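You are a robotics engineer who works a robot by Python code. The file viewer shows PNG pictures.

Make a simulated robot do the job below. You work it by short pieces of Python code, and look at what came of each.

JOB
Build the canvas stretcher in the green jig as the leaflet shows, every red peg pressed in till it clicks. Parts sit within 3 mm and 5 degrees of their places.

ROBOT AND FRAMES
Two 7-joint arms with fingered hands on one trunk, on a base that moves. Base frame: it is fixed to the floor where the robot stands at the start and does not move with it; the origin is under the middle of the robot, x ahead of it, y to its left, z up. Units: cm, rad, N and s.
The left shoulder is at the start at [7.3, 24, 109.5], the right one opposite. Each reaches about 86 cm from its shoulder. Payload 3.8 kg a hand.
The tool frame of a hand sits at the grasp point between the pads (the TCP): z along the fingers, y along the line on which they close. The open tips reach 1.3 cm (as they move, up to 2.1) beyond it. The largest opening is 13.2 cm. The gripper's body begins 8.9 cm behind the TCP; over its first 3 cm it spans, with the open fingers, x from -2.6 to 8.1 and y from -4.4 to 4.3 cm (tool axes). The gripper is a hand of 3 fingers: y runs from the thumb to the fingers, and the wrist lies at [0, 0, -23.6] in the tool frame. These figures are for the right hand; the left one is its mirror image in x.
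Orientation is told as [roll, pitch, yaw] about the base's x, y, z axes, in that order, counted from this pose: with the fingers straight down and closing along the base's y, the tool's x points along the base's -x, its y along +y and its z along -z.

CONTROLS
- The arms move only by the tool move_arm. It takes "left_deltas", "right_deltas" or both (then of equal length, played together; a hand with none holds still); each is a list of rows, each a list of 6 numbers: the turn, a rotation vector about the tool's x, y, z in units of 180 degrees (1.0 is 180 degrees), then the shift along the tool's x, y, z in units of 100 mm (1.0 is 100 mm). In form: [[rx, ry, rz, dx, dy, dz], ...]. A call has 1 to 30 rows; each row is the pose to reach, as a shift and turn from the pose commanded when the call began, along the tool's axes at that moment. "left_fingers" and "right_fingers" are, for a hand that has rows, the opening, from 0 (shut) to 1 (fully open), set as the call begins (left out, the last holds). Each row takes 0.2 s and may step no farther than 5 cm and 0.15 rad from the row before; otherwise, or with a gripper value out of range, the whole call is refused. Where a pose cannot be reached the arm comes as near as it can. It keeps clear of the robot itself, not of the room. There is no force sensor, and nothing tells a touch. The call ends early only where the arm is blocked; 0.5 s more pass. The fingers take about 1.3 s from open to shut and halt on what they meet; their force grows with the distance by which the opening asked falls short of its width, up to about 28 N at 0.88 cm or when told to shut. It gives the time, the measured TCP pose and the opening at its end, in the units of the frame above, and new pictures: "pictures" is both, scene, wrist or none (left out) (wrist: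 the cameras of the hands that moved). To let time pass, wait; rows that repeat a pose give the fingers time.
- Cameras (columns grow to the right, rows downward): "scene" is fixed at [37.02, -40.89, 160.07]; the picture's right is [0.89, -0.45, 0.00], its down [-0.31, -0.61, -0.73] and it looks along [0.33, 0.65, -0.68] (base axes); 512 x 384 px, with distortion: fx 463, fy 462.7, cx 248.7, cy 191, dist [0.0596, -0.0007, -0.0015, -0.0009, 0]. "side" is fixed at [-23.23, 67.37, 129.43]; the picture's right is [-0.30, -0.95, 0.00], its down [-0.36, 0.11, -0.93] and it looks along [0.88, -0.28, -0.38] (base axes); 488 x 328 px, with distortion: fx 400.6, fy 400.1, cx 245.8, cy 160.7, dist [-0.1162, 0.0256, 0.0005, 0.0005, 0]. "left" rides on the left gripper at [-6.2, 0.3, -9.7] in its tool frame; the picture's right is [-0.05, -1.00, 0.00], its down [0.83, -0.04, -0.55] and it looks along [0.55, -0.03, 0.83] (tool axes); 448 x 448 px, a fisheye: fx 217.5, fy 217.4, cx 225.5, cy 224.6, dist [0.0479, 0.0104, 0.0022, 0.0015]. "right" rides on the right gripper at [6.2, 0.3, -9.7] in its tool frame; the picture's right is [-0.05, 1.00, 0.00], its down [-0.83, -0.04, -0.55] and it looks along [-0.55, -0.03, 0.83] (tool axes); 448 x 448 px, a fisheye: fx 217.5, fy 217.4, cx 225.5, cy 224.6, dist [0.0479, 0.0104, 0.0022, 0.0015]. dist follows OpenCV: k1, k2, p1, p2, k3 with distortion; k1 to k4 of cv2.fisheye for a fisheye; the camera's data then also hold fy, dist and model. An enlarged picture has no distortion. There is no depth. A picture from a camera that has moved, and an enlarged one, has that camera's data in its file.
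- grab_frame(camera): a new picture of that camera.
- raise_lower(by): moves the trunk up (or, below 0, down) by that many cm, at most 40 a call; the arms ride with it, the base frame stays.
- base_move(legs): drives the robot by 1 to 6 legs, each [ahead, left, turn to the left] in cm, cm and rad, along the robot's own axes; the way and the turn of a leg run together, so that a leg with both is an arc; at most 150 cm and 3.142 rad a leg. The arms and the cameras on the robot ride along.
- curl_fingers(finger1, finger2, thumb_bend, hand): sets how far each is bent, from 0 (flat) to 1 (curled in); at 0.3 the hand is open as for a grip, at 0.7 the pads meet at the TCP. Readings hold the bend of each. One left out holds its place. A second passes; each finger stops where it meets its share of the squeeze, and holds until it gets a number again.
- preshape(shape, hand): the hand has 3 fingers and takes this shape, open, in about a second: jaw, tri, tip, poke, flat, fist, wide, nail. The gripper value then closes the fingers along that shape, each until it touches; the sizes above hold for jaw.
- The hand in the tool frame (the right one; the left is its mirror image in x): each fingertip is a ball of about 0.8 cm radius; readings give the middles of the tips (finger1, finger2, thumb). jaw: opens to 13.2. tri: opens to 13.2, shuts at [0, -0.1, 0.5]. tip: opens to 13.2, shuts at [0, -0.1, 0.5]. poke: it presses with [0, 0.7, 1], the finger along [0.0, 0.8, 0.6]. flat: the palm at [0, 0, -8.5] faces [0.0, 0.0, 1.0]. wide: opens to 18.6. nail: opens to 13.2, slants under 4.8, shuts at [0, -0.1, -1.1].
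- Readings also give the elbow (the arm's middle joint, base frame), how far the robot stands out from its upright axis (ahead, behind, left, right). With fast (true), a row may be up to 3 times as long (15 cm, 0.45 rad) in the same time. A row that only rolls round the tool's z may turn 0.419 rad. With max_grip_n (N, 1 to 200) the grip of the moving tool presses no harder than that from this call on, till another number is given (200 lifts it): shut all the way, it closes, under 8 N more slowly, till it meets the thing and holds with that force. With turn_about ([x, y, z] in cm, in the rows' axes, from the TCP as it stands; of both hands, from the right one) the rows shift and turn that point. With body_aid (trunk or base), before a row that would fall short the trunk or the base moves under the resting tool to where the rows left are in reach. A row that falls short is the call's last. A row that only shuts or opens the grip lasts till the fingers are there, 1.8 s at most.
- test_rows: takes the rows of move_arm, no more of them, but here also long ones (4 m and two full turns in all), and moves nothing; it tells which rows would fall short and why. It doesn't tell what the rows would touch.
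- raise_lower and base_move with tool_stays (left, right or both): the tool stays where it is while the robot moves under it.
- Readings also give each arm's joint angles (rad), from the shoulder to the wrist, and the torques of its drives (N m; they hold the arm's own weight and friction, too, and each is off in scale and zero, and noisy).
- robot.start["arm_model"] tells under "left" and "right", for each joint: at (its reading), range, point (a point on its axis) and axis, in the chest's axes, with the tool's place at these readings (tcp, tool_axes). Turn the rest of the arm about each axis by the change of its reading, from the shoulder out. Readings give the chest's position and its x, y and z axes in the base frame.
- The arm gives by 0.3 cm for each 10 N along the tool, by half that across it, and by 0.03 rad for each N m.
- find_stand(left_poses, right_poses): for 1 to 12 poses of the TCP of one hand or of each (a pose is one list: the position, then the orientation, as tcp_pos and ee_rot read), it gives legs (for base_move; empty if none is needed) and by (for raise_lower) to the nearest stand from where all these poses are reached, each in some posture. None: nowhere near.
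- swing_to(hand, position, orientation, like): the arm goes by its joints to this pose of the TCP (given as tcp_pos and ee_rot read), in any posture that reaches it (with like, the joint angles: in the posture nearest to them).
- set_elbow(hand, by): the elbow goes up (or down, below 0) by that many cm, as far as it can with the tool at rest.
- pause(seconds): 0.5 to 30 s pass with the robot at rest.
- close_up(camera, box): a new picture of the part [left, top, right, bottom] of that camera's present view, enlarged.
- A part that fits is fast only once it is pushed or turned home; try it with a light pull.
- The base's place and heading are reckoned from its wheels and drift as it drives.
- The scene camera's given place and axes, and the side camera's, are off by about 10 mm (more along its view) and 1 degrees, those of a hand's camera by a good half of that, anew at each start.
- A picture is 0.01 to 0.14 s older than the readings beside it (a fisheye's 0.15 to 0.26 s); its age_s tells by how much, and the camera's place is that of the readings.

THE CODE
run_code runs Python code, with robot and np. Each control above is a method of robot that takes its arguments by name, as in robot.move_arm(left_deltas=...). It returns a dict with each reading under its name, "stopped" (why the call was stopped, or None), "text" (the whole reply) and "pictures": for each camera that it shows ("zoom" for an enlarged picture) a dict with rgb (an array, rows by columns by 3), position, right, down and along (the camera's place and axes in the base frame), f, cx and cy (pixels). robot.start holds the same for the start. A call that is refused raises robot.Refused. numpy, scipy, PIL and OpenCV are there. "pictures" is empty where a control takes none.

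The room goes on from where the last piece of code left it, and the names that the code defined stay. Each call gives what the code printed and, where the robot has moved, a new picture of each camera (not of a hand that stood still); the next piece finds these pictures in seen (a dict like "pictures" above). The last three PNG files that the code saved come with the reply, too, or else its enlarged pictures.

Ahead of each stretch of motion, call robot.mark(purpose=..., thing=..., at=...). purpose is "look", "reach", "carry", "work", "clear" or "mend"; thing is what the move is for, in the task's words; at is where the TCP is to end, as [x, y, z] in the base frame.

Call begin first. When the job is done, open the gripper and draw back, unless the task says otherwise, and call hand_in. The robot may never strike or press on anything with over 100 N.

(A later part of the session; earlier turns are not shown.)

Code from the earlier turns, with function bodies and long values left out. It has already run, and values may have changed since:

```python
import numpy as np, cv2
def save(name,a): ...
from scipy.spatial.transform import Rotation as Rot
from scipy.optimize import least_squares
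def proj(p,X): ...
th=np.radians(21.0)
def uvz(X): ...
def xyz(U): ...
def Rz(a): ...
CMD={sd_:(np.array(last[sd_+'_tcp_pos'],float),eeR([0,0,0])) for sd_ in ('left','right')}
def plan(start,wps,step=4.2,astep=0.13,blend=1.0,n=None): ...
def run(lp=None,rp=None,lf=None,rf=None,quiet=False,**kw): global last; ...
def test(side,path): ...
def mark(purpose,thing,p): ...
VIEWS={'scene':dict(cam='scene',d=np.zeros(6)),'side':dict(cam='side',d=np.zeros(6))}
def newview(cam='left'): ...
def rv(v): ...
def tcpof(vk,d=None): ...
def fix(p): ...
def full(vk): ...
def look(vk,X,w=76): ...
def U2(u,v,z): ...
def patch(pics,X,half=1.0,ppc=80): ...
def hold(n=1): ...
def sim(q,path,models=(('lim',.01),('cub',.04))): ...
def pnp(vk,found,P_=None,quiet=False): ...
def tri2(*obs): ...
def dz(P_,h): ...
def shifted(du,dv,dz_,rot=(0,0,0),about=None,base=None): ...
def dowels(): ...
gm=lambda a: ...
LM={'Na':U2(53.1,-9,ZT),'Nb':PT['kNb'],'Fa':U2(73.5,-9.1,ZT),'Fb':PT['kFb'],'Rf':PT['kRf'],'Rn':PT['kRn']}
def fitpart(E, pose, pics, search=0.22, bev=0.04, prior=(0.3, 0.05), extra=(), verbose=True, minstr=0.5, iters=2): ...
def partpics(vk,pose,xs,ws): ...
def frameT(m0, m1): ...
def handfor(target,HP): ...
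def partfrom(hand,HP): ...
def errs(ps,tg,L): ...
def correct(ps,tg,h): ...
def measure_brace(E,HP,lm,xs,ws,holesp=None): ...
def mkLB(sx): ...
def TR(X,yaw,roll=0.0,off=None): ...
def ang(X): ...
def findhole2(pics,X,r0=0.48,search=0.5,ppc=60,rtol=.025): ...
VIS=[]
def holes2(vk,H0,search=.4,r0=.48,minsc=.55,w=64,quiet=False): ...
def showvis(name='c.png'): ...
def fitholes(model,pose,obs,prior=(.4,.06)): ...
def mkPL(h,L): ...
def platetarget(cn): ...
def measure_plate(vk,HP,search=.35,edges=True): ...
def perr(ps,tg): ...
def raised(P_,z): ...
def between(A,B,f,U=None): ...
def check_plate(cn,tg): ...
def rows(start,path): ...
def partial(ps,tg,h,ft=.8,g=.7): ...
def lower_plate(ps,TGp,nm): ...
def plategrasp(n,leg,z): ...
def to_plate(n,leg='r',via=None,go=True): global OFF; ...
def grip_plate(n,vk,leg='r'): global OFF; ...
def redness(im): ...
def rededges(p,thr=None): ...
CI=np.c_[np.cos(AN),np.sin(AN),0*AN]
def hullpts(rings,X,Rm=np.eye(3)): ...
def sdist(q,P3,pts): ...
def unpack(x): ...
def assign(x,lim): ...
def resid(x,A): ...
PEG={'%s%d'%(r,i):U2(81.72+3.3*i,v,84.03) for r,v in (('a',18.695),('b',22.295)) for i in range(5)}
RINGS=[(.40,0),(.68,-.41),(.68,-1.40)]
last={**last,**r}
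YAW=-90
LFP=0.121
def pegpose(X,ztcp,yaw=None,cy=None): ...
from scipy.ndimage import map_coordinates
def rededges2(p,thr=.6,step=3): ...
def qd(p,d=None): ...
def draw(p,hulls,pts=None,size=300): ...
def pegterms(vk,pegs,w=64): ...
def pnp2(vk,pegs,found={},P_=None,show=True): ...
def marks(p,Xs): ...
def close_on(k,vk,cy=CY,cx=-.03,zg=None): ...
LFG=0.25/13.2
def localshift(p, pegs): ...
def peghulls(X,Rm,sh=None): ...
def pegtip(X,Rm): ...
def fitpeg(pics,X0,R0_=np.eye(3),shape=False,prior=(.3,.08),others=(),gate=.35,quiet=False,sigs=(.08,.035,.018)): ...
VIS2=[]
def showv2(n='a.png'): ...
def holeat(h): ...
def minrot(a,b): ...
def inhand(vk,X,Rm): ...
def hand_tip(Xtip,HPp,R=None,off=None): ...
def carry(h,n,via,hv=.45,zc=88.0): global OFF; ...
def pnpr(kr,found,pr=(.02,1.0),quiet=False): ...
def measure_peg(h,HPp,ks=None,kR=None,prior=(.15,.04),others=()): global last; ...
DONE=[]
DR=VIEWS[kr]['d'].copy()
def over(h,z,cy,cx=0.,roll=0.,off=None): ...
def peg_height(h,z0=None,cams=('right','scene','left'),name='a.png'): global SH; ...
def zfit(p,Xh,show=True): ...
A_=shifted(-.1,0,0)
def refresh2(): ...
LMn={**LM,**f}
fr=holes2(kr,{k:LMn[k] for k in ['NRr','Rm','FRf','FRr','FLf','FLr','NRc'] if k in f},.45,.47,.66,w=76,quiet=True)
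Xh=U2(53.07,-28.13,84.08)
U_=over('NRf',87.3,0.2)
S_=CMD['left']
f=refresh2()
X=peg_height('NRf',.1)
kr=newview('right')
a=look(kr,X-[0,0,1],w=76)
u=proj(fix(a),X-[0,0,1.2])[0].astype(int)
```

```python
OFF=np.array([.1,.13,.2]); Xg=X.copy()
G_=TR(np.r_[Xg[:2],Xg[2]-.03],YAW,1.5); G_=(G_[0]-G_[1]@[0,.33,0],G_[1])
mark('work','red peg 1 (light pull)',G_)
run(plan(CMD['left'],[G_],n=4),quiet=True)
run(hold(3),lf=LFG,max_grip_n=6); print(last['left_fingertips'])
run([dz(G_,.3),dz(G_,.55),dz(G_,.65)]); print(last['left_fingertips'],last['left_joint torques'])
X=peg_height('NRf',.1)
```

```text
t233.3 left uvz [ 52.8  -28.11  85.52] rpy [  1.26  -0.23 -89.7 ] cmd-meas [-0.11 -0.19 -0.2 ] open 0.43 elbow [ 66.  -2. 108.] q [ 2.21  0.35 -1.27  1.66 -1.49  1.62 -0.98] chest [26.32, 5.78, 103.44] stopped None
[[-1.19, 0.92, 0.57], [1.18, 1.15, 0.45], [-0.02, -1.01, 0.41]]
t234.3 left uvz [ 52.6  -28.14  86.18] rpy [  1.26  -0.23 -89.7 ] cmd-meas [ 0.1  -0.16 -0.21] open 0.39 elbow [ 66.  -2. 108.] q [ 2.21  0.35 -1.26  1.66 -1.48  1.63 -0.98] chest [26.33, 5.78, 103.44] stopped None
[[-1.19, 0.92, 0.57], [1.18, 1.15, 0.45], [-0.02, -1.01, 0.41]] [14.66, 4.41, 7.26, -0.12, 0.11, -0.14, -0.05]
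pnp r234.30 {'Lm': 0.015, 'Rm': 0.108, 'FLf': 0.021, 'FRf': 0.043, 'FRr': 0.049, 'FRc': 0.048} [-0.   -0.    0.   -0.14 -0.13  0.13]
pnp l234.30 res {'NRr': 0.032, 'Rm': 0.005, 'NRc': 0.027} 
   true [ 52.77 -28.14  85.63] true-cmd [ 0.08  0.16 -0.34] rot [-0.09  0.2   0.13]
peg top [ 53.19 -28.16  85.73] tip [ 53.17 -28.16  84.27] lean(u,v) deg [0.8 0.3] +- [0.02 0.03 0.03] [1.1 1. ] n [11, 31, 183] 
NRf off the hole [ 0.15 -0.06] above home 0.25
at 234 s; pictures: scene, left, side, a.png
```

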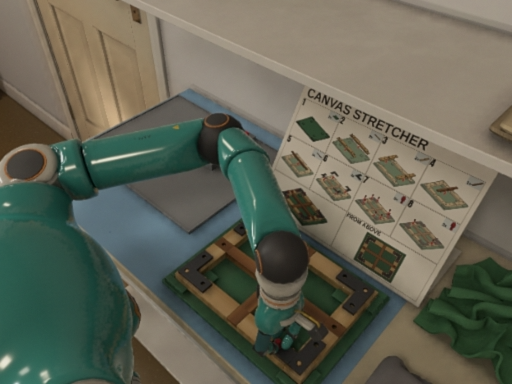

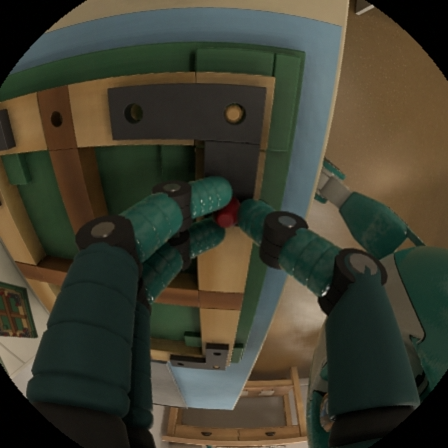

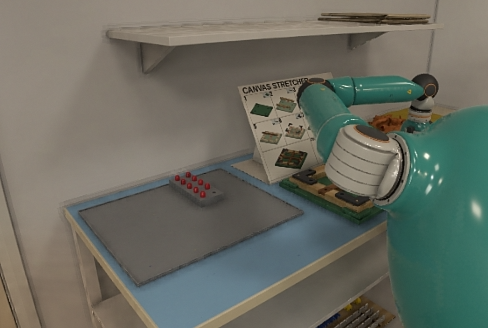

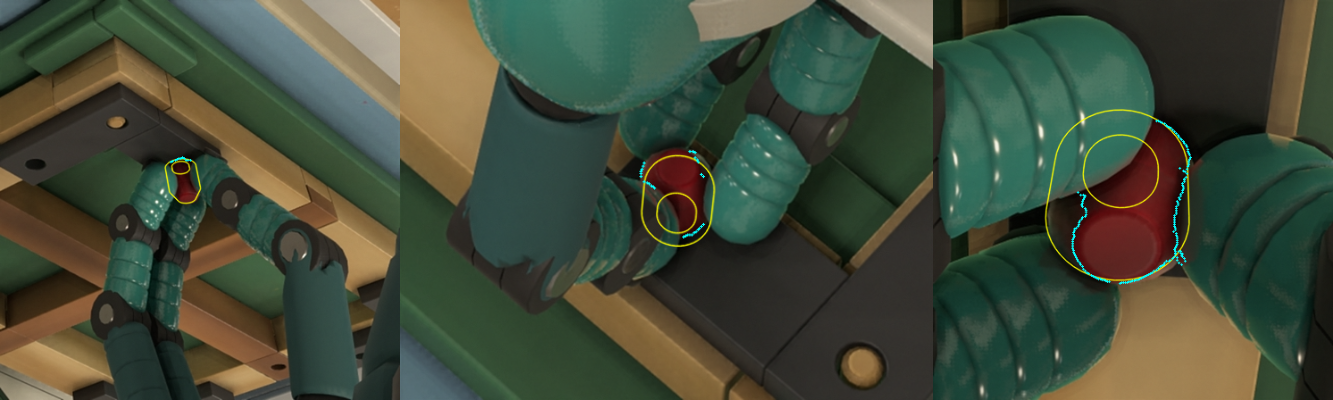

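```python
run([dz(G_,.4),dz(G_,.1),dz(G_,-.15),dz(G_,-.25)])
mark('clear','red peg 1',dz(G_,2.5))
DONE.append('NRf')
VIS.clear(); f=holes2('scene',{k:LM[k] for k in ['NRc','NRr','Rm','FRf','NLr','NLf','NLc','Lm']},.4,.47,.6)
```

```text
t235.3 left uvz [ 52.73 -28.17  85.42] rpy [  1.26  -0.23 -89.7 ] cmd-meas [-0.03 -0.13 -0.35] open 0.39 elbow [ 66.  -2. 108.] q [ 2.2   0.35 -1.27  1.66 -1.49  1.62 -0.98] chest [26.3, 5.79, 103.45] stopped None
scene NRc [ 53.03 -32.84  84.08] d [-0.03 -0.01] r0.486 e0.003 s0.92 
scene NRr [ 57.75 -32.83  84.08] d [-0.03  0.01] r0.473 e0.003 s0.87 
scene Rm [ 63.25 -32.9   83.28] d [ 0.01 -0.  ] r0.462 e0.003 s0.89 
scene FRf [ 68.79 -32.88  84.08] d [-0. -0.] r0.472 e0.003 s0.88 
scene NLr [53.07 -9.06 84.08] d [-0.   -0.01] r0.476 e0.004 s0.94 
scene NLf [57.79 -4.36 84.08] d [-0. -0.] r0.472 e0.004 s0.93 
scene NLc [53.1  -4.35 84.08] d [-0.   -0.01] r0.479 e0.006 s0.79 
scene Lm [63.24 -4.47 83.28] d [-0.   -0.01] r0.463 e0.002 s0.89
at 235 s; pictures: scene, left, side, 1689_zoom.png, 1690_zoom.png, 1691_zoom.png
```

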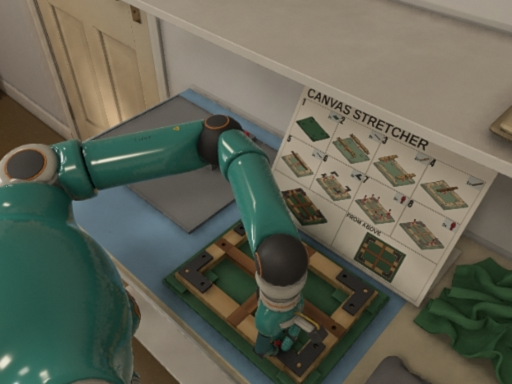

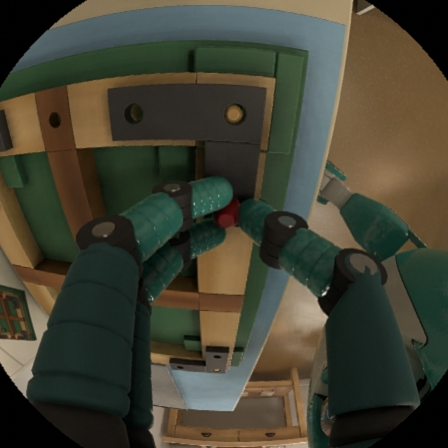

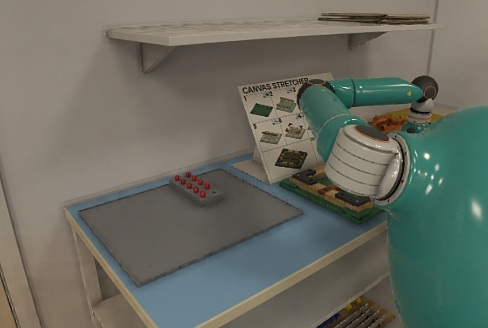

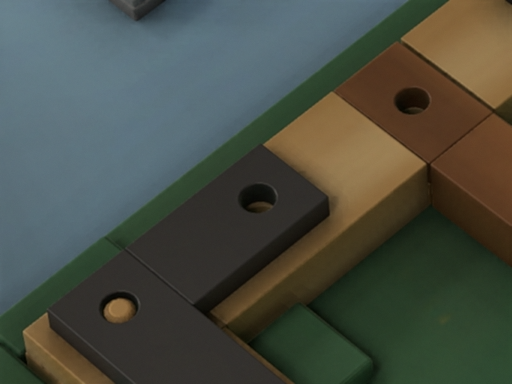

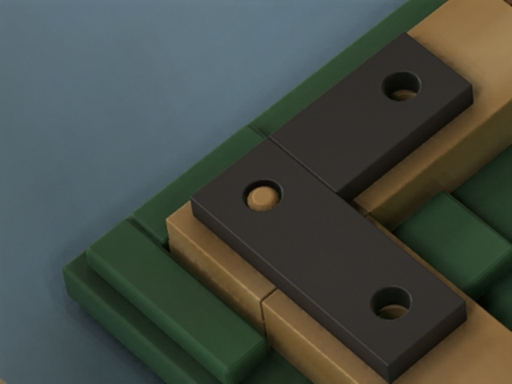

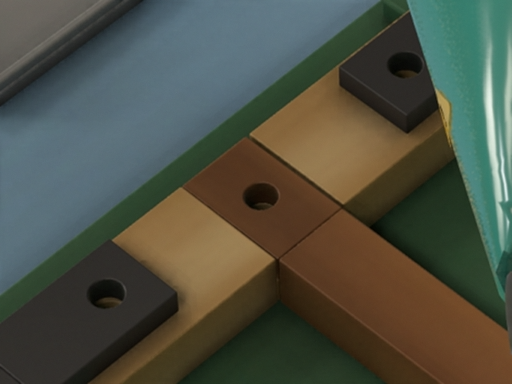

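```python
LM.update(f); INP={'NRf':U2(53.10,-28.16,85.56)}; TAKEN=['a0']; ROLL=4.0; LFP=1.7/13.2
LM['Rn']=LM['Rn']+xyz([.05,0,0])[0]; LM['Rf']=LM['Rf']+xyz([.05,0,0])[0]; LM['Fb']=LM['Fb']+xyz([.04,0,0])[0]
def fetch(k,n,via,zc=87.6,off=(.18,.18,-.04),zh=84.4):
    global OFF
    S_=CMD['left']; OFF=np.array(off); Gp=TR(np.r_[PEG[k][:2],zh],YAW,ROLL); Gp=(Gp[0]-Gp[1]@[0,.3,0],Gp[1])
    wp=[raised(S_,zc)]+[between(S_,Gp,(i+1)/(len(via)+1),(u,v,zc if i<len(via)-1 else 86.8)) for i,(u,v) in enumerate(via)]+[raised(Gp,86.2),Gp]
    path=plan(S_,wp,blend=1.0,step=4.3); path=[dz(S_,.15),dz(S_,1.2)]+plan(dz(S_,1.2),wp,blend=1.0,step=4.3)+[Gp]*2
    sim(last['left_joint angles'],path,models=(('cub',.04),)); tt=test('left',path); print(tt.strip()[:200],len(path))
    if 'every row' not in tt: raise RuntimeError('reach')
    if S_[0][2]<86.5:
        mark('clear','red peg %d'%(n-1),raised(S_,zc)); run(path[:2],lf=LFP,max_grip_n=6,quiet=True) if False else None
    mark('reach','red peg %d'%n,dz(Gp,-.4)); run(path,lf=LFP,max_grip_n=6)
    return path
S_=CMD['left']
Gp=TR(np.r_[PEG['b0'][:2],84.4],YAW,ROLL)
wp=[raised(S_,87.6),between(S_,Gp,.33,(62,-12,87.6)),between(S_,Gp,.66,(75,10,86.8)),raised(Gp,86.2),Gp]
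for p in [dz(S_,.15),dz(S_,1.2)]+plan(dz(S_,1.2),wp,blend=1.0,step=4.3): print(uvz(p[0])[0].round(2),end=' ')
```

```text
[ 52.7  -28.3   85.22] [ 52.7  -28.3   86.27] [ 53.2  -27.42  87.39] [ 55.22 -23.89  87.6 ] [ 57.33 -20.18  87.6 ] [ 59.45 -16.47  87.6 ] [ 61.57 -12.76  87.59] [63.73 -9.07 87.49] [65.9  -5.4  87.36] [68.08 -1.72 87.23] [70.25  1.96 87.09] [72.42  5.63 86.96] [74.59  9.31 86.82] [76.66 13.05 86.65] [78.7  16.8  86.46] [80.72 20.51 86.24] [81.54 22.01 85.1 ] [81.62 22.16 84.2 ]
at 235 s; pictures: none, as the robot has not moved
```

```python
def fetch(k,n,via,zc=87.6,off=(.18,.18,-.04),zh=84.4):
    global OFF
    S_=CMD['left']; OFF=np.array(off); Gp=TR(np.r_[PEG[k][:2],zh],YAW,ROLL); Gp=(Gp[0]-Gp[1]@[0,.3,0],Gp[1]); U_=dz(S_,1.9)
    wp=[raised(S_,max(zc,U_[0][2]+.3))]+[between(S_,Gp,(i+1)/(len(via)+1),(u,v,zc if i<len(via)-1 else 86.9)) for i,(u,v) in enumerate(via)]+[raised(Gp,86.3),Gp]
    path=[dz(S_,.7),U_]+plan(U_,wp,blend=1.0,step=4.3)+[Gp]*2
    sim(last['left_joint angles'],path,models=(('cub',.04),)); tt=test('left',path); print(tt.strip()[:200],len(path))
    if 'every row' not in tt: raise RuntimeError('reach')
    mark('clear','red peg %d'%(n-1),U_); run(hold(1),lf=LFP,max_grip_n=6,quiet=True)
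    mark('reach','red peg %d'%n,dz(Gp,-.4)); run(path)
fetch('b0',2,[(62,-12),(75,10)])
vk=newview(); VIS.clear(); pnp2(vk,{k:X for k,X in PEG.items() if k not in TAKEN})
t,T=tcpof(vk); print('peg in tool',T.T@(PEG['b0']-t))
Hb=np.r_[PEG['a0'][:2],82.61]
fa=holes2(vk,{'a0':Hb},.4,.45,.5); fs=holes2('scene',{'a0':Hb},.4,.45,.5)
if fa and fs: print(uvz(tri2((vk,fa['a0']),('scene',fs['a0']))[0]))
showvis()
X=peg_height('NRf',.08,cams=('right','scene'))
```

```text
cub min dist 11.2 at row 15/20 elbow [ 58.  42. 112.] end elbow [ 57.  42. 111.] q [ 1.74  1.87 -1.25  1.9  -1.4   1.39 -2.3 ]
every row is in reach
left 20
t240.7 left uvz [81.25 22.25 84.35] rpy [  3.72  -0.17 -89.87] cmd-meas [-0.01 -0.14  0.07] open 1.72 elbow [ 58.  42. 112.] q [ 1.62  1.87 -1.14  1.9  -1.39  1.38 -2.31] chest [26.47, 5.8, 103.76] stopped None
pnp l240.70 {'a1': (189, 0.012), 'a2': (168, 0.006), 'a3': (146, 0.007), 'a4': (101, 0.007), 'b0': (204, 0.006), 'b1': (68, 0.265), 'b2': (130, 0.012), 'b3': (138, 0.009), 'b4': (90, 0.006)} 
   true [81.38 22.35 84.33] true-cmd [ 0.14  0.24 -0.09] rot [-0.21  0.02  0.07] +- [0.   0.01 0.01]
peg in tool [-0.06  0.32  0.32]
l240.70 a0 [81.73 18.7  82.61] d [0.01 0.  ] r0.455 e0.001 s0.99 
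scene a0 [81.74 18.67 82.61] d [ 0.02 -0.03] r0.449 e0.002 s1.00 
[[81.74 18.69 82.6 ]]
pnp r240.70 {'NRr': 0.033, 'Lm': 0.018, 'Rm': 0.057, 'FLf': 0.014, 'FLr': 0.001, 'FRf': 0.022, 'FRr': 0.019, 'NRc': 0.016, 'FRc': 0.009} [-0.01 -0.    0.   -0.26 -0.1   0.52]
peg top [ 53.09 -28.12  85.52] tip [ 53.1  -28.12  84.06] lean(u,v) deg [-0.4 -0.2] +- [0.02 0.02 0.02] [0.9 0.8] n [44, 114] 
NRf off the hole [ 0.06 -0.02] above home 0.04
at 241 s; pictures: scene, left, side, c.png, a.png
```

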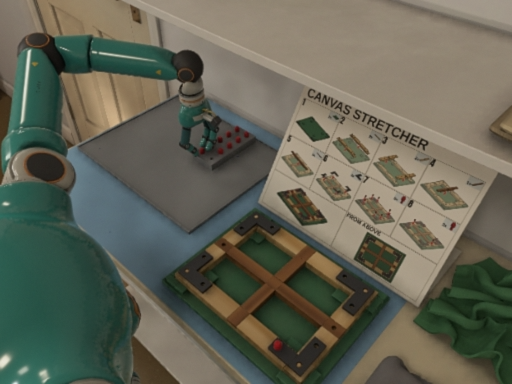

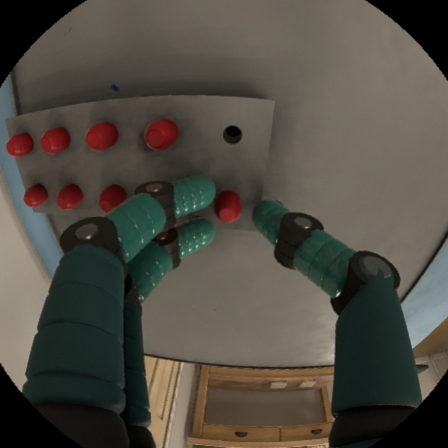

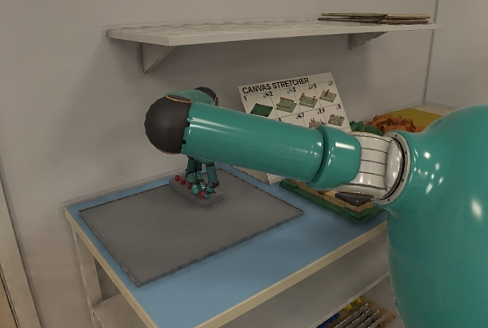

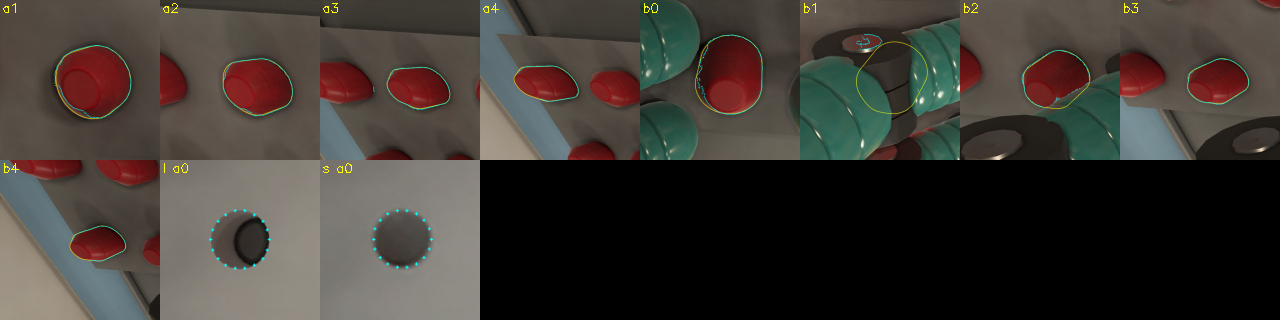

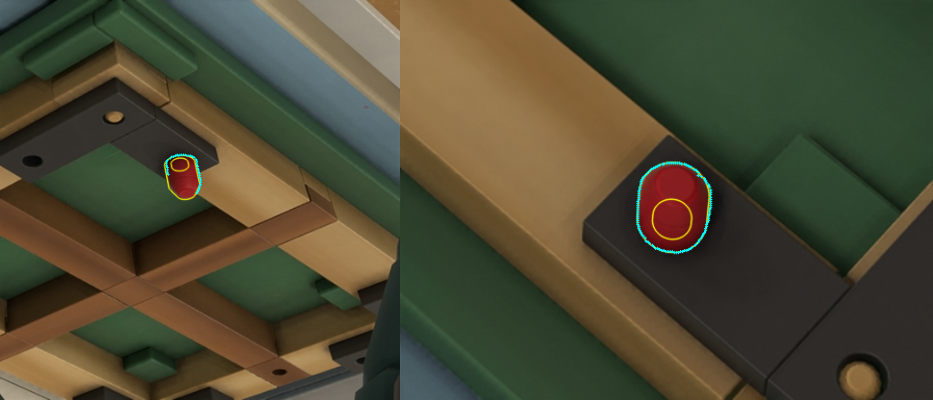

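```python
RINGS=[(.40,0),(.68,-.41),(.68,-1.41)]
def fixedshift(p,s):
    p=dict(p); k=p['f']/full(p['view'])['f']; p['cx']+=s[0]*k; p['cy']+=s[1]*k; return p
def blockpnp(vk,skip=()):
    BH={k:np.r_[PEG[k][:2],82.605] for k in TAKEN if k not in skip}
    fb=holes2(vk,BH,.4,.455,.75,quiet=True) if BH else {}
    pnp2(vk,{k:X for k,X in PEG.items() if k not in TAKEN and k not in skip},fb,BH,show=False)
def pick(k,n,vk,cy=.48,cx=-.02,zg=83.98,lift=2.5):
    t,T=tcpof(vk); want=np.r_[PEG[k][:2],zg]-(CMD['left'][1]@[cx,cy,0])*[1,1,0]; d=want-t; print('  shift',uvz(d)[0])
    d[:2]*=.8; Gp=(CMD['left'][0]+d,CMD['left'][1])
    run([between(CMD['left'],Gp,.8),Gp],quiet=True)
    run(hold(4),lf=LFG,max_grip_n=6); print(last['left_fingertips'])
    if not .3<last['left_opening']<.8: raise RuntimeError('grip')
    mark('carry','red peg %d'%n,dz(Gp,lift))
    run([dz(Gp,h) for h in (.35,.95,1.7,lift)]); print(last['left_fingertips']); TAKEN.append(k)
    return heldpeg(k)
def heldpeg(k):
    vk=newview(); VIS.clear(); blockpnp(vk,skip=(k,))
    t,T=tcpof(vk); Xp=t+T@[0,.5,-.05]
    zs=fixedshift(look('side',Xp-[0,0,2],w=82),(-.57,2.41)); zc=fixedshift(look('scene',Xp-[0,0,1.5],w=60),(.18,.1)); zh=look(vk,Xp-[0,0,1],w=80)
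    X,Rm=fitpeg([zs,zc,zh],Xp,prior=(.2,.06),others=[PEG[j] for j in PEG if j not in TAKEN]); showv2()
    H_=inhand(vk,X,Rm); print('in hand',H_[0],pegtip(*H_)); return H_
HPp=pick('b0',2,vk)
```

```text
shift [-0.14 -0.04 -0.35]
t242.9 left uvz [81.14 22.23 83.98] rpy [  3.72  -0.11 -89.93] cmd-meas [-0.01 -0.14  0.09] open 0.44 elbow [ 58.  42. 111.] q [ 1.62  1.87 -1.15  1.9  -1.4   1.38 -2.31] chest [26.46, 5.79, 103.76] stopped None
[[-1.21, 1.02, 0.56], [1.09, 0.99, 0.54], [0.0, -1.19, 0.55]]
t244.1 left uvz [81.27 22.3  86.46] rpy [  3.84  -0.23 -89.93] cmd-meas [-0.14 -0.21  0.11] open 0.41 elbow [ 57.  42. 112.] q [ 1.65  1.88 -1.11  1.89 -1.37  1.44 -2.31] chest [26.46, 5.8, 103.76] stopped None
[[-1.21, 1.02, 0.56], [1.09, 0.99, 0.54], [0.0, -1.15, 0.38]]
pnp l244.10 {'a1': (156, 0.011), 'a2': (150, 0.008), 'a3': (129, 0.008), 'a4': (88, 0.008), 'b1': (92, 0.015), 'b2': (141, 0.007), 'b3': (124, 0.007), 'b4': (89, 0.008)} 
   true [81.28 22.3  86.37] true-cmd [ 0.15  0.21 -0.21] rot [-0.17 -0.02  0.12] +- [0.01 0.01 0.02]
peg top [81.73 22.2  86.6 ] tip [81.74 22.28 83.71] lean(u,v) deg [-0.1 -1.6] +- [0.01 0.02 0.01] [0.6 0.4] n [32, 48, 165] 
in hand [-0.1   0.46 -0.2 ] [-0.02  0.26  2.69]
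at 244 s; pictures: scene, left, side, a.png
```

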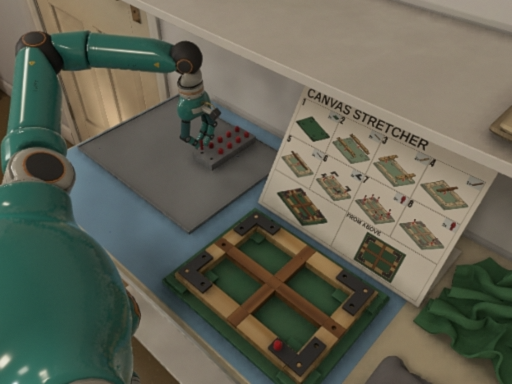

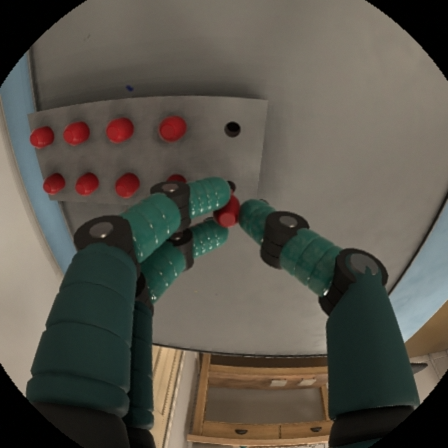

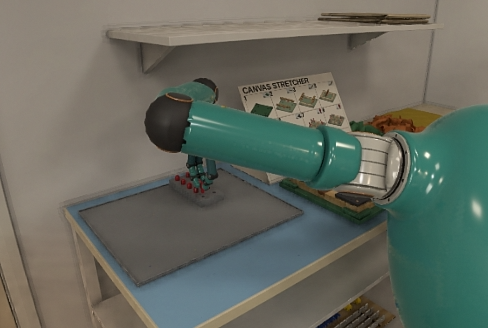

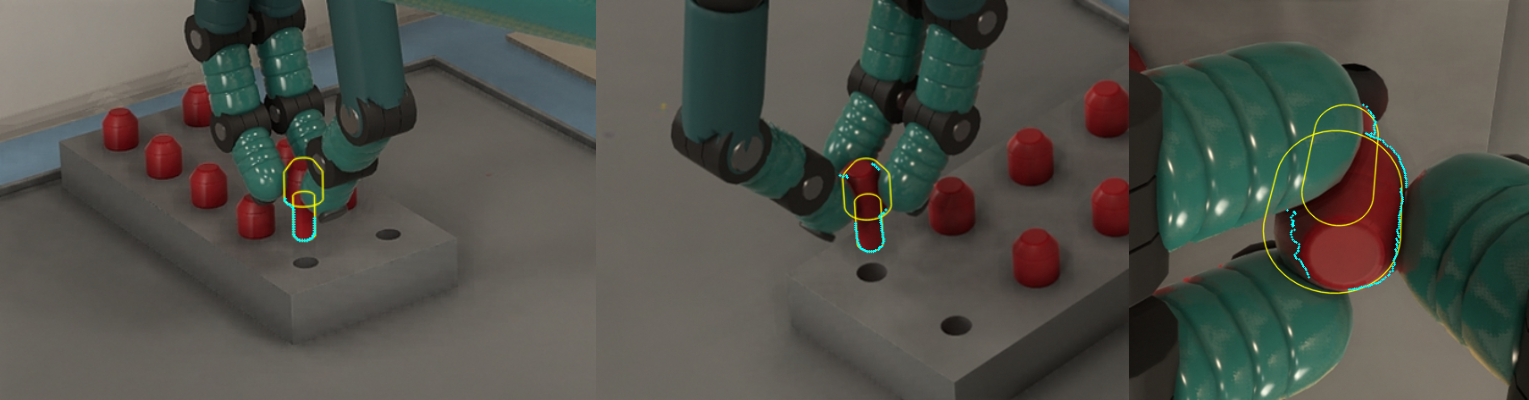

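```python
def topcircle(p,X,Rm,search=.3,show=True):
    q=fix(p); f=cv2.GaussianBlur(np.log(p['rgb'].astype(np.float32)+12),(0,0),1.2); I=lambda A,x:map_coordinates(A,[x[...,1],x[...,0]],order=1,mode='nearest')
    g=f[...,1]+f[...,2]+f[...,0]
    def sc(a,b,r):
        c=X+Rm@[a,b,0]; i_=proj(q,c+(CI*(r-.025))@Rm.T); o_=proj(q,c+(CI*(r+.025))@Rm.T); d=np.abs(I(g,i_)-I(g,o_)); return np.mean(np.sqrt(np.minimum(d,.35)))
    gr=np.arange(-search,search+.001,.02); best=max((sc(a,b,.39),a,b) for a in gr for b in gr)
    from scipy.optimize import minimize
    so=minimize(lambda x:-sc(*x),[best[1],best[2],.39],method='Nelder-Mead',options=dict(initial_simplex=np.array([best[1],best[2],.39])+np.r_[np.zeros((1,3)),np.eye(3)*.012]))
    c=X+Rm@[so.x[0],so.x[1],0]
    if show:
        im=p['rgb'].copy()
        for x in proj(q,c+(CI[::2]*so.x[2])@Rm.T): cv2.circle(im,(int(round(x[0])),int(round(x[1]))),1,(0,255,255),-1)
        VIS2.append(cv2.resize(im,(400,400)))
    return c,so.x[2],-so.fun
vk=newview(); t,T=tcpof(vk); X,Rm=partfrom((t,T),HPp); zh=look(vk,X-[0,0,1],w=80)
c,r_,s_=topcircle(zh,X,Rm); print(uvz(c),r_,s_,T.T@(c-t)); showv2()
```

```text
[[81.59 22.23 86.6 ]] 0.37030683388433266 0.5780218243598938 [-0.07  0.32 -0.21]
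at 244 s; pictures: a.png
```

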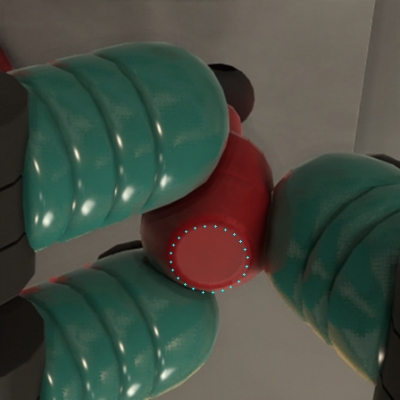

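```python
def fitpeg(pics,X0,R0_=np.eye(3),prior=(.3,.08),others=(),gate=.35,quiet=False,sigs=(.08,.035,.018),top=True):
    T_=[]; tops=[]
    for p in pics:
        e=rededges2(p,step=2); q=fix(p); s=((X0-q['position'])@q['along'])/q['f']; hand=VIEWS[p['view']]['cam']=='left'
        if hand and top:
            c,r_,s_=topcircle(p,X0,R0_,search=.34,show=False); print('   top rim r%.2f s%.2f'%(r_,s_),uvz(c)[0])
            if s_>.42 and .33<r_<.44: tops.append((q['position'],(c-q['position'])/np.linalg.norm(c-q['position']),c,r_))
        if len(e):
            d=np.min([sdist(q,h,e) for h in peghulls(X0,R0_)],0)*s; ok=np.abs(d)<gate
            for Xo in others:
                if (Xo-q['position'])@q['along']>1 and np.linalg.norm(proj(q,Xo)[0]-proj(q,X0)[0])*s<5: ok&=~(sdist(q,hullpts(RINGS,Xo),e)*s<.06)
            e=e[ok]
        T_.append((p,q,e[::3] if hand and tops else e,s))
    def un(x): return X0+x[:3],rv([x[3],x[4],0])@R0_
    def f(x,sg):
        X,Rm=un(x); hs=peghulls(X,Rm); r=np.concatenate([np.zeros(1)]+[np.min([sdist(q,h,e) for h in hs],0)*s/sg for p,q,e,s in T_ if len(e)])
        return np.concatenate([np.sign(r)*np.sqrt(np.log1p(r*r))*.45,x[:3]/prior[0],x[3:5]/prior[1]]+[np.cross(X-o,d)/.012 for o,d,_,_ in tops])
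    x=np.zeros(5)
    for sg in sigs: so=least_squares(f,x,args=(sg,),max_nfev=25); x=so.x
    X,Rm=un(x); sd=np.sqrt(np.diag(np.linalg.inv(so.jac.T@so.jac))); ax=Rz(-th)@Rm[:,2]
    if not quiet: print('peg top',uvz(X)[0],'tip',uvz(pegtip(X,Rm))[0],'lean(u,v) deg',np.degrees(ax[:2]).round(1),'+-',sd[:3],np.degrees(sd[3:5]).round(1),'n',[len(t_[2]) for t_ in T_])
    for p,q,e,s in T_:
        im=draw(p,peghulls(X,Rm)+[hullpts([(.37,0)],X,Rm)],e); u=proj(q,X-[0,0,1.3])[0]; w=int(min(2.6/s,min(im.shape[:2])/2))
        x0=int(np.clip(u[0]-w,0,im.shape[1]-2*w)); y0=int(np.clip(u[1]-w,0,im.shape[0]-2*w))
        VIS2.append(cv2.resize(im[y0:y0+2*w,x0:x0+2*w],(400,400),interpolation=cv2.INTER_LINEAR))
    return X,Rm
SH=dict(L=1.48,r=.38,ch=.05)
HPp=heldpeg('b0')
import shutil; shutil.copy('a.png','b.png')
f=refresh2(); LM.update(f); print(uvz(LM['NRr']),uvz(LM['Rn']),uvz(holeat('NRr')))
def carry(h,n,via,hv=.42,zc=88.2,off=(.08,.16,.03)):
    global OFF
    OFF=np.array(off); S_=CMD['left']; H=hand_tip(holeat(h)+[0,0,hv],HPp,R=TR([0,0,0],YAW,ROLL)[1])
    wp=[between(S_,H,(i+1)/(len(via)+1),(u,v,zc)) for i,(u,v) in enumerate(via)]+[raised(H,max(H[0][2]+.5,zc-.2)),H]
    path=plan(S_,wp,blend=1.2,step=4.0); path+=[path[-1]]*2
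    sim(last['left_joint angles'],path,models=(('cub',.04),)); tt=test('left',path); print(tt.strip()[:200],len(path),uvz(H[0])[0])
    if 'every row' not in tt: raise RuntimeError('reach')
    mark('carry','red peg %d'%n,dz(H,-1.0-hv)); run(path); print(last['left_fingertips'])
carry('NRr',2,[(75,11),(65,-14)])
X,Rm,HPp=measure_peg('NRr',HPp,others=list(INP.values()))
```

```text
pnp l244.10 {'a1': (156, 0.01), 'a2': (150, 0.007), 'a3': (128, 0.008), 'a4': (88, 0.009), 'b1': (98, 0.019), 'b2': (140, 0.007), 'b3': (125, 0.007), 'b4': (89, 0.008)} 
   true [81.28 22.3  86.37] true-cmd [ 0.15  0.22 -0.21] rot [-0.18 -0.03  0.12] +- [0.01 0.01 0.02]
   top rim r0.38 s0.58 [81.6  22.32 86.45]
peg top [81.59 22.23 86.59] tip [81.76 22.27 83.72] lean(u,v) deg [-3.2 -0.8] +- [0.01 0.01 0.01] [0.4 0.3] n [32, 48, 54]
in hand [-0.07  0.33 -0.2 ] [-0.02  0.29  2.68]
moved {'NRr': [0.12, -0.02], 'NLf': [-0.0, -0.0], 'NLr': [-0.0, -0.0], 'Lm': [-0.0, 0.0], 'Rm': [-0.0, 0.0], 'FLf': [0.0, -0.0], 'FLr': [-0.0, -0.0], 'FRf': [0.0, -0.0], 'FRr': [-0.0, -0.01], 'NRc': [0.14, -0.0], 'FRc': [-0.0, -0.01], 'NLc': [0.0, 0.0]}
[[ 57.87 -32.85  84.08]] [[ 57.73 -32.89  83.28]] [[ 57.81 -32.87  84.08]]
   cub min dist 10.3 at row 4/19 elbow [ 65.  35. 109.] end elbow [ 65.  -4. 109.] q [ 2.27  0.29 -1.3   1.36 -1.45  1.59 -1.21]
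every row is in reach
left 19 [ 57.41 -32.96  87.14]
t248.0 left uvz [ 57.42 -32.91  87.11] rpy [  0.92  -1.2  -90.33] cmd-meas [-0.01 -0.05  0.03] open 0.4 elbow [ 65.  -4. 108.] q [ 2.23  0.28 -1.25  1.36 -1.5   1.64 -1.21] chest [26.47, 5.72, 103.45] stopped None
[[-1.21, 1.02, 0.56], [1.21, 0.85, 0.48], [-0.04, -0.99, 0.39]]
pnp l248.00 res {'NLf': 0.005, 'NLr': 0.012, 'Lm': 0.005, 'Rm': 0.006, 'FRf': 0.003, 'FRr': 0.005, 'NRc': 0.007, 'FRc': 0.007, 'NLc': 0.011} 
   true [ 57.53 -32.85  87.08] true-cmd [ 0.11  0.11 -0.06] rot [-0.   -0.15 -0.16]
pnp r248.00 {'Lm': 0.001, 'Rm': 0.005, 'FLr': 0.003, 'FRf': 0.01, 'FRr': 0.007, 'NRc': 0.002, 'FRc': 0.006} [-0.01  0.    0.    0.01 -0.02  0.45]
   top rim r0.40 s0.58 [ 57.92 -32.95  87.29]
peg top [ 57.91 -32.9   87.19] tip [ 57.84 -32.99  84.31] lean(u,v) deg [1.4 1.9] +- [0.01 0.01 0.02] [0.5 0.4] n [38, 53, 57]
tip-hole [ 0.03 -0.12  0.24] above home 1.71 in hand [-0.05  0.39 -0.1 ] [-0.09  0.27  2.78]
at 248 s; pictures: scene, left, side, b.png, a.png
```

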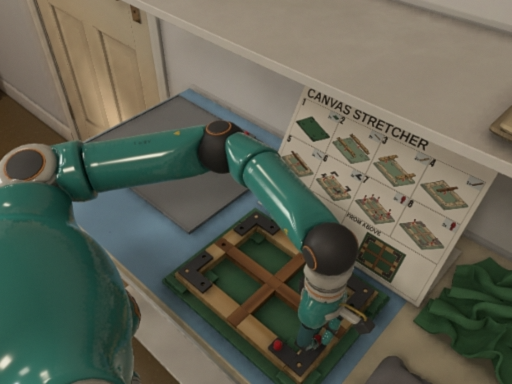

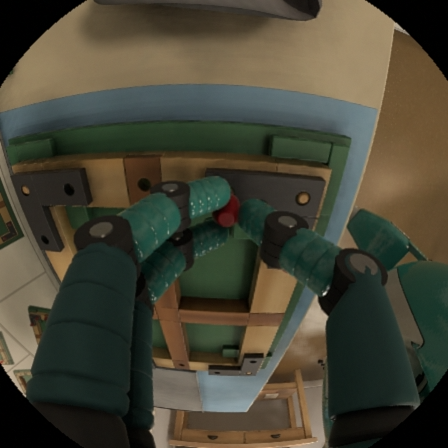

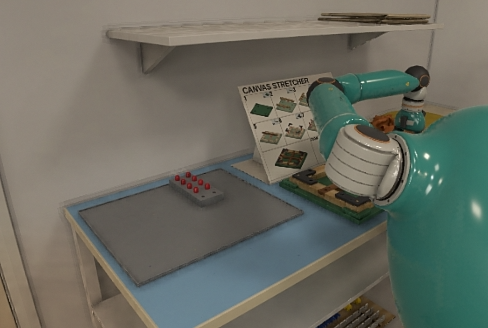

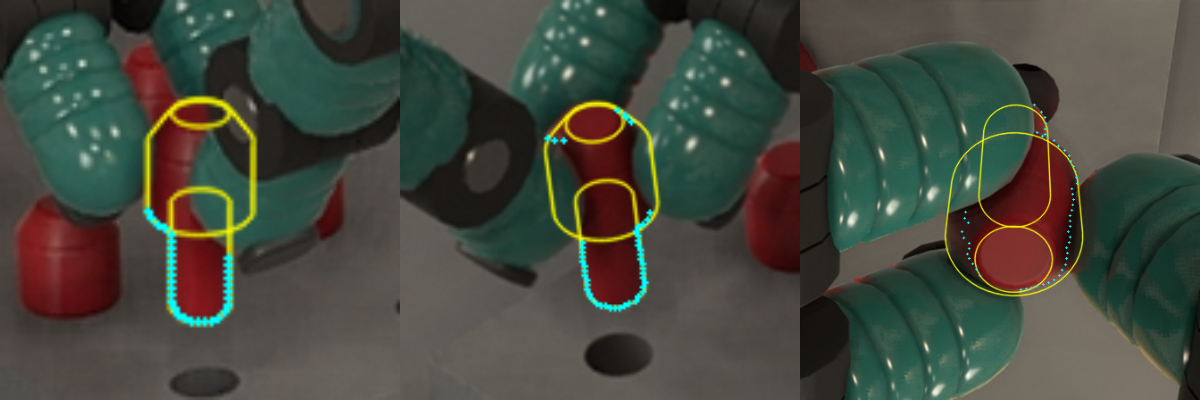

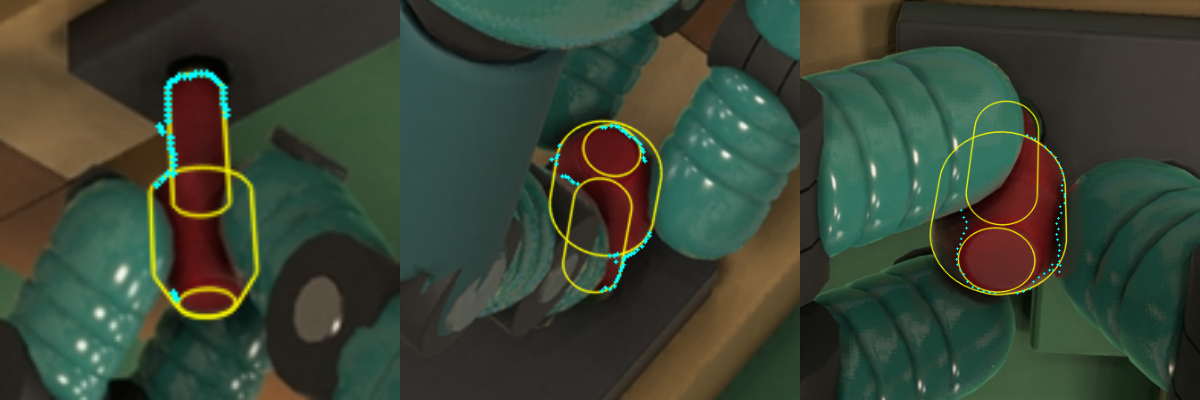

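```python
vk=newview(); kr=newview('right'); DW=dowels(); print({k:uvz(v)[0] for k,v in DW.items()})
def dowelpos(v_,X0,show=True):
    p=look(v_,X0,60 if v_=='scene' else 76); im=patch([p],X0,.9,100).astype(np.float32)
    m=((im[...,0]-im[...,2])>22)&(im[...,0]>70); yy,xx=np.mgrid[:im.shape[0],:im.shape[1]]; m&=np.hypot(yy-90,xx-90)<52
    # the flat top is the brightest part
    g=cv2.GaussianBlur(im[...,0],(0,0),1.5); best=None
    for a in np.arange(-20,21,1.):
        for b in np.arange(-20,21,1.):
            xs=90+a+CI[:,0]*np.array([[36],[43]]); ys=90+b+CI[:,1]*np.array([[36],[43]]); v=map_coordinates(g,[ys,xs],order=1); s=np.mean(np.sqrt(np.clip(v[0]-v[1],0,60)))
            if best is None or s>best[0]: best=(s,a,b)
    s,a,b=best; o=im.astype(np.uint8).copy(); cv2.circle(o,(int(90+a),int(90+b)),39,(0,255,255),1); VIS2.append(cv2.resize(o,(300,300)))
    return uvz(X0)[0][:2]+[-b/100,-a/100],round(s,1)
for c in ('NRc','FRc'):
    for v_ in ('scene',vk,kr): print(c,v_,uvz(LM[c])[0,:2],dowelpos(v_,LM[c]))
showv2()
```

```text
{'FL': array([73.51, -4.51, 83.28]), 'FR': array([ 73.43, -32.91,  83.28]), 'NL': array([53.07, -4.43, 83.28]), 'NR': array([ 52.97, -32.83,  83.28])}
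NRc scene [ 53.16 -32.84] (array([ 53.07, -32.85]), np.float32(7.3))
NRc l248.00 [ 53.16 -32.84] (array([ 53.13, -32.85]), np.float32(7.2))
NRc r248.00 [ 53.16 -32.84] (array([ 53.08, -32.91]), np.float32(6.5))
FRc scene [ 73.5  -32.85] (array([ 73.39, -32.94]), np.float32(6.5))
FRc l248.00 [ 73.5  -32.85] (array([ 73.39, -32.92]), np.float32(6.6))
FRc r248.00 [ 73.5  -32.85] (array([ 73.38, -32.96]), np.float32(5.3))
at 248 s; pictures: a.png
```

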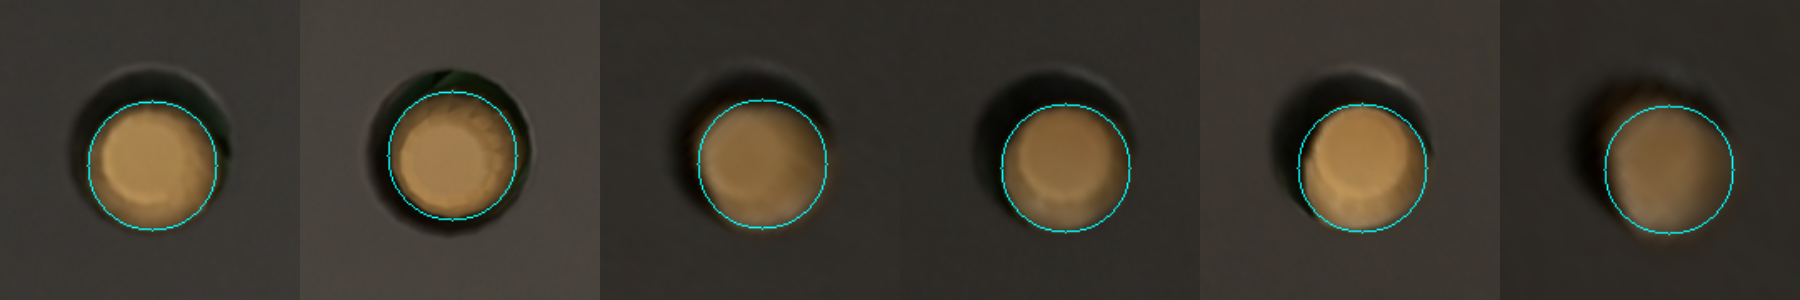

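```python
LM['Rn']=U2(57.78,-32.85,83.28); LM['Rf']=U2(68.78,-32.91,83.28)
def insert(h,n,X,Rm,g=.85,deep=1.05):
    global OFF
    tip=pegtip(X,Rm); d=holeat(h)-tip; hv=-d[2]; d[2]=0; d*=g; p,R=CMD['left']; vk=newview(); off=tcpof(vk)[0]-p
    Q=rv(.8*Rot.from_matrix(minrot(Rm[:,2],np.array([0,0,1.]))).as_rotvec()); c=tip-off
    A_=(c+Q@(p-c)+d,Q@R); tot=hv+deep+max(.2-off[2],0); print('  correct',uvz(d)[0],'down %.2f'%tot)
    mark('work','red peg %d into its hole'%n,dz(A_,-tot)); h0=max(hv-.25,0)
    hs=[h0*.6,h0]+list(np.linspace(h0,tot,6)[1:])
    run([dz(A_,-x) for x in hs]); print(last['left_fingertips'])
    OFF=uvz(off)[0]; OFF[2]=.0; S_=CMD['left']; zt=LM[h][2]+1.41+.5
    U_=TR(np.r_[holeat(h)[:2],zt+1.55],YAW,2.0); U_=(U_[0]-U_[1]@[0,.1,0],U_[1])
    mark('work','red peg %d (press home)'%n,dz(U_,-1.1))
    run([dz(S_,.2),dz(S_,1.0),raised(between(S_,U_,.5),U_[0][2]-.15),U_],lf=LFP)
    return peg_height(h,.45)
def peg_height(h,z0=None,cams=('right','scene','left'),name='a.png'):
    free=[k for k in ['NRf','NRr','NLf','NLr','Lm','Rm','FLf','FLr','FRf','FRr'] if k not in DONE and k!=h]+['NRc','FRc','NLc','FLc']; pics=[]
    X0=holeat(h)+[0,0,1.41+(z0 or 0)]; LM.update(refresh2())
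    if 'right' in cams:
        kr=newview('right'); VIEWS[kr]['d']=DR.copy(); fr=holes2(kr,{k:LM[k] for k in free},.45,.47,.66,w=76,quiet=True)
        if fr: pnpr(kr,fr,pr=(.003,.15))
        pics.append(look(kr,X0-[0,0,.7],w=76))
    if 'scene' in cams: pics.append(look('scene',X0-[0,0,.7],w=60))
    if 'left' in cams:
        vk=newview(); fl=holes2(vk,{k:LM[k] for k in free},.45,.47,.66,quiet=True)
        if fl: pnp(vk,fl,LM)
        pics.append(look(vk,X0-[0,0,.7],w=76))
    global SH
    keep=SH; SH=dict(L=.06+(z0 or 0),r=.38,ch=.01)
    try: X,Rm=fitpeg(pics,X0,prior=(.3,.02),others=[v for k,v in INP.items() if k!=h])
    finally: SH=keep
    showv2(name); print(h,'off the hole',uvz(X-holeat(h))[0,:2],'above home %.2f'%(X[2]-1.43-LM[h][2])); return X
X=insert('NRr',2,X,Rm)
```

```text
correct [-0.01  0.12  0.  ] down 1.54
t249.9 left uvz [ 57.32 -32.96  85.91] rpy [  2.01   0.34 -89.87] cmd-meas [ 0.02  0.05 -0.32] open 0.45 elbow [ 64.  -4. 107.] q [ 2.23  0.26 -1.27  1.34 -1.51  1.64 -1.2 ] chest [26.44, 5.74, 103.46] stopped None
[[-1.21, 1.02, 0.56], [1.21, 0.85, 0.48], [0.03, -0.9, 0.44]]
t251.0 left uvz [ 57.72 -33.01  87.71] rpy [  2.12  -0.06 -89.87] cmd-meas [-0.09  0.04 -0.18] open 1.77 elbow [ 64.  -4. 109.] q [ 2.25  0.27 -1.25  1.33 -1.5   1.66 -1.21] chest [26.48, 5.72, 103.45] stopped None
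moved {'NLf': [0.0, 0.0], 'NLr': [-0.0, 0.0], 'Lm': [0.0, 0.0], 'FLf': [0.0, 0.0], 'FLr': [0.0, -0.0], 'NRc': [-0.06, 0.05], 'FRc': [0.0, 0.0], 'NLc': [-0.0, -0.0], 'FLc': [-0.0, -0.0]}
pnp r251.00 {'Lm': 0.005, 'Rm': 0.007, 'FLr': 0.002, 'FRf': 0.015, 'FRr': 0.015, 'NRc': 0.007, 'FRc': 0.009} [-0.01  0.    0.   -0.05 -0.05  0.5 ]
pnp l251.00 res {'NLf': 0.005, 'NLr': 0.016, 'Lm': 0.007, 'FLr': 0.011, 'FRf': 0.007, 'FRr': 0.006, 'NRc': 0.002, 'FRc': 0.013, 'NLc': 0.006} 
   true [ 57.6  -32.87  87.5 ] true-cmd [-0.02  0.09 -0.03] rot [ 0.05 -0.21  0.1 ]
   top rim r0.39 s0.59 [ 57.67 -32.79  85.94]
peg top [ 57.69 -32.87  86.07] tip [ 57.78 -32.92  84.16] lean(u,v) deg [-2.6  1.3] +- [0.01 0.01 0.02] [0.6 0.6] n [56, 69, 77]
NRr off the hole [-0.15 -0.02] above home 0.56
at 251 s; pictures: scene, left, side, a.png
```

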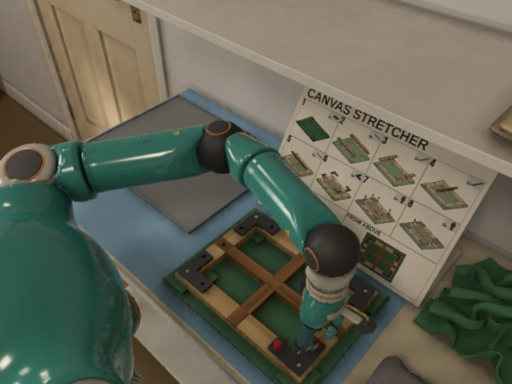

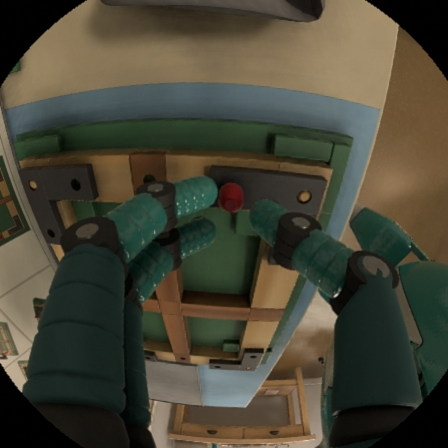

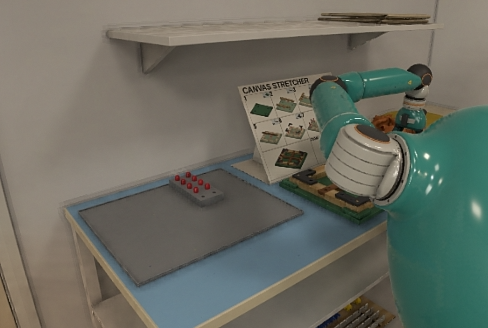

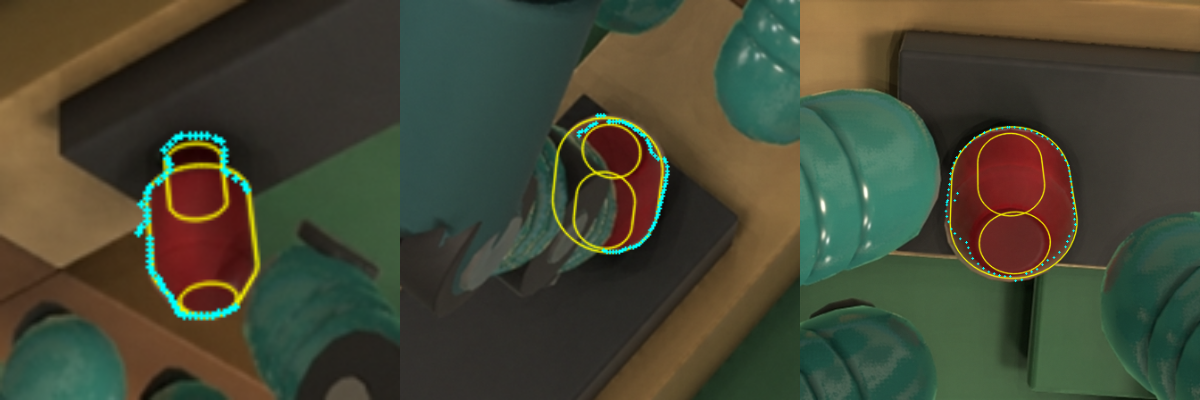

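```python
def press(h,n,X,over_=1.1):
    vk=newview(); t,T=tcpof(vk); p,R=CMD['left']; top=LM[h][2]+1.43
    c=.6*X+.4*holeat(h); want=np.r_[c[:2],t[2]]-(R@[0,-.05,0])*[1,1,0]; d=want-t; print('  shift',uvz(d)[0])
    A_=(p+d,R); zend=top+.91-over_
    mark('work','red peg %d (press home)'%n,raised(A_,top+.91))
    run([A_,A_,A_],lf=0,max_grip_n=28,quiet=True); print(last['left_fingertips'])
    zs=np.linspace(A_[0][2],zend,7)[1:]; b=xyz([-.15,0,0])[0]
    path=[(raised(A_,z)[0]+b*i/5,R) for i,z in enumerate(zs)]
    run(path+[path[-1]]); print(last['left_fingertips'],last['left_joint torques'])
    U_=(np.r_[holeat(h)[:2],top+1.55]-(R@[0,.25,0])*[1,1,0]-xyz([OFF[0],OFF[1],0])[0],R); S_=CMD['left']
    run([dz(S_,.9),raised(between(S_,U_,.3),U_[0][2])],quiet=True)
    run([U_,U_],lf=LFP,max_grip_n=6)
    return peg_height(h,.03)
OFF=np.array([.05,.10,0.])
X=press('NRr',2,X)
```

```text
shift [0.19 0.01 0.  ]
[[-1.19, 0.64, 0.48], [1.19, 0.65, 0.48], [-0.05, -0.56, 0.48]]
t253.6 left uvz [ 57.53 -32.87  86.37] rpy [  2.46  -0.34 -89.98] cmd-meas [ 0.13 -0.09 -1.05] open 0.0 elbow [ 65.  -4. 108.] q [ 2.24  0.26 -1.27  1.35 -1.52  1.64 -1.2 ] chest [26.27, 5.81, 103.59] stopped None
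[[-1.17, 0.16, 0.27], [1.18, 0.07, 0.23], [-0.02, 0.38, -0.12]] [6.75, 1.66, 0.33, 0.13, -0.1, -0.38, -0.07]
t255.8 left uvz [ 57.57 -33.12  87.25] rpy [  2.01  -0.23 -89.93] cmd-meas [-0.04  0.17 -0.19] open 1.57 elbow [ 64.  -5. 108.] q [ 2.25  0.27 -1.26  1.34 -1.5   1.66 -1.21] chest [26.44, 5.73, 103.48] stopped None
moved {'NLf': [0.0, 0.0], 'NLr': [0.0, -0.0], 'Lm': [-0.0, 0.0], 'FLf': [-0.0, 0.0], 'FLr': [-0.0, 0.0], 'NRc': [-0.04, -0.01], 'FRc': [0.0, 0.0], 'NLc': [-0.0, -0.0], 'FLc': [0.0, 0.0]}
pnp r255.80 {'Lm': 0.002, 'Rm': 0.006, 'FLr': 0.003, 'FRf': 0.013, 'FRr': 0.003, 'NRc': 0.005, 'FRc': 0.015} [-0.01  0.    0.   -0.04 -0.06  0.46]
pnp l255.80 res {'NLf': 0.004, 'NLr': 0.013, 'Lm': 0.008, 'FLr': 0.006, 'FRf': 0.006, 'FRr': 0.006, 'NRc': 0.004, 'FRc': 0.015, 'NLc': 0.01} 
   true [ 57.64 -33.02  87.17] true-cmd [ 0.1  -0.07  0.11] rot [-0.21 -0.03  0.12]
   top rim r0.40 s0.59 [ 57.79 -32.83  85.52]
peg top [ 57.8  -32.87  85.58] tip [ 57.81 -32.88  84.09] lean(u,v) deg [-0.4  0.5] +- [0.01 0.01 0.02] [0.6 0.6] n [54, 70, 74]
NRr off the hole [-0.04 -0.02] above home 0.07
at 256 s; pictures: scene, left, side, a.png
```

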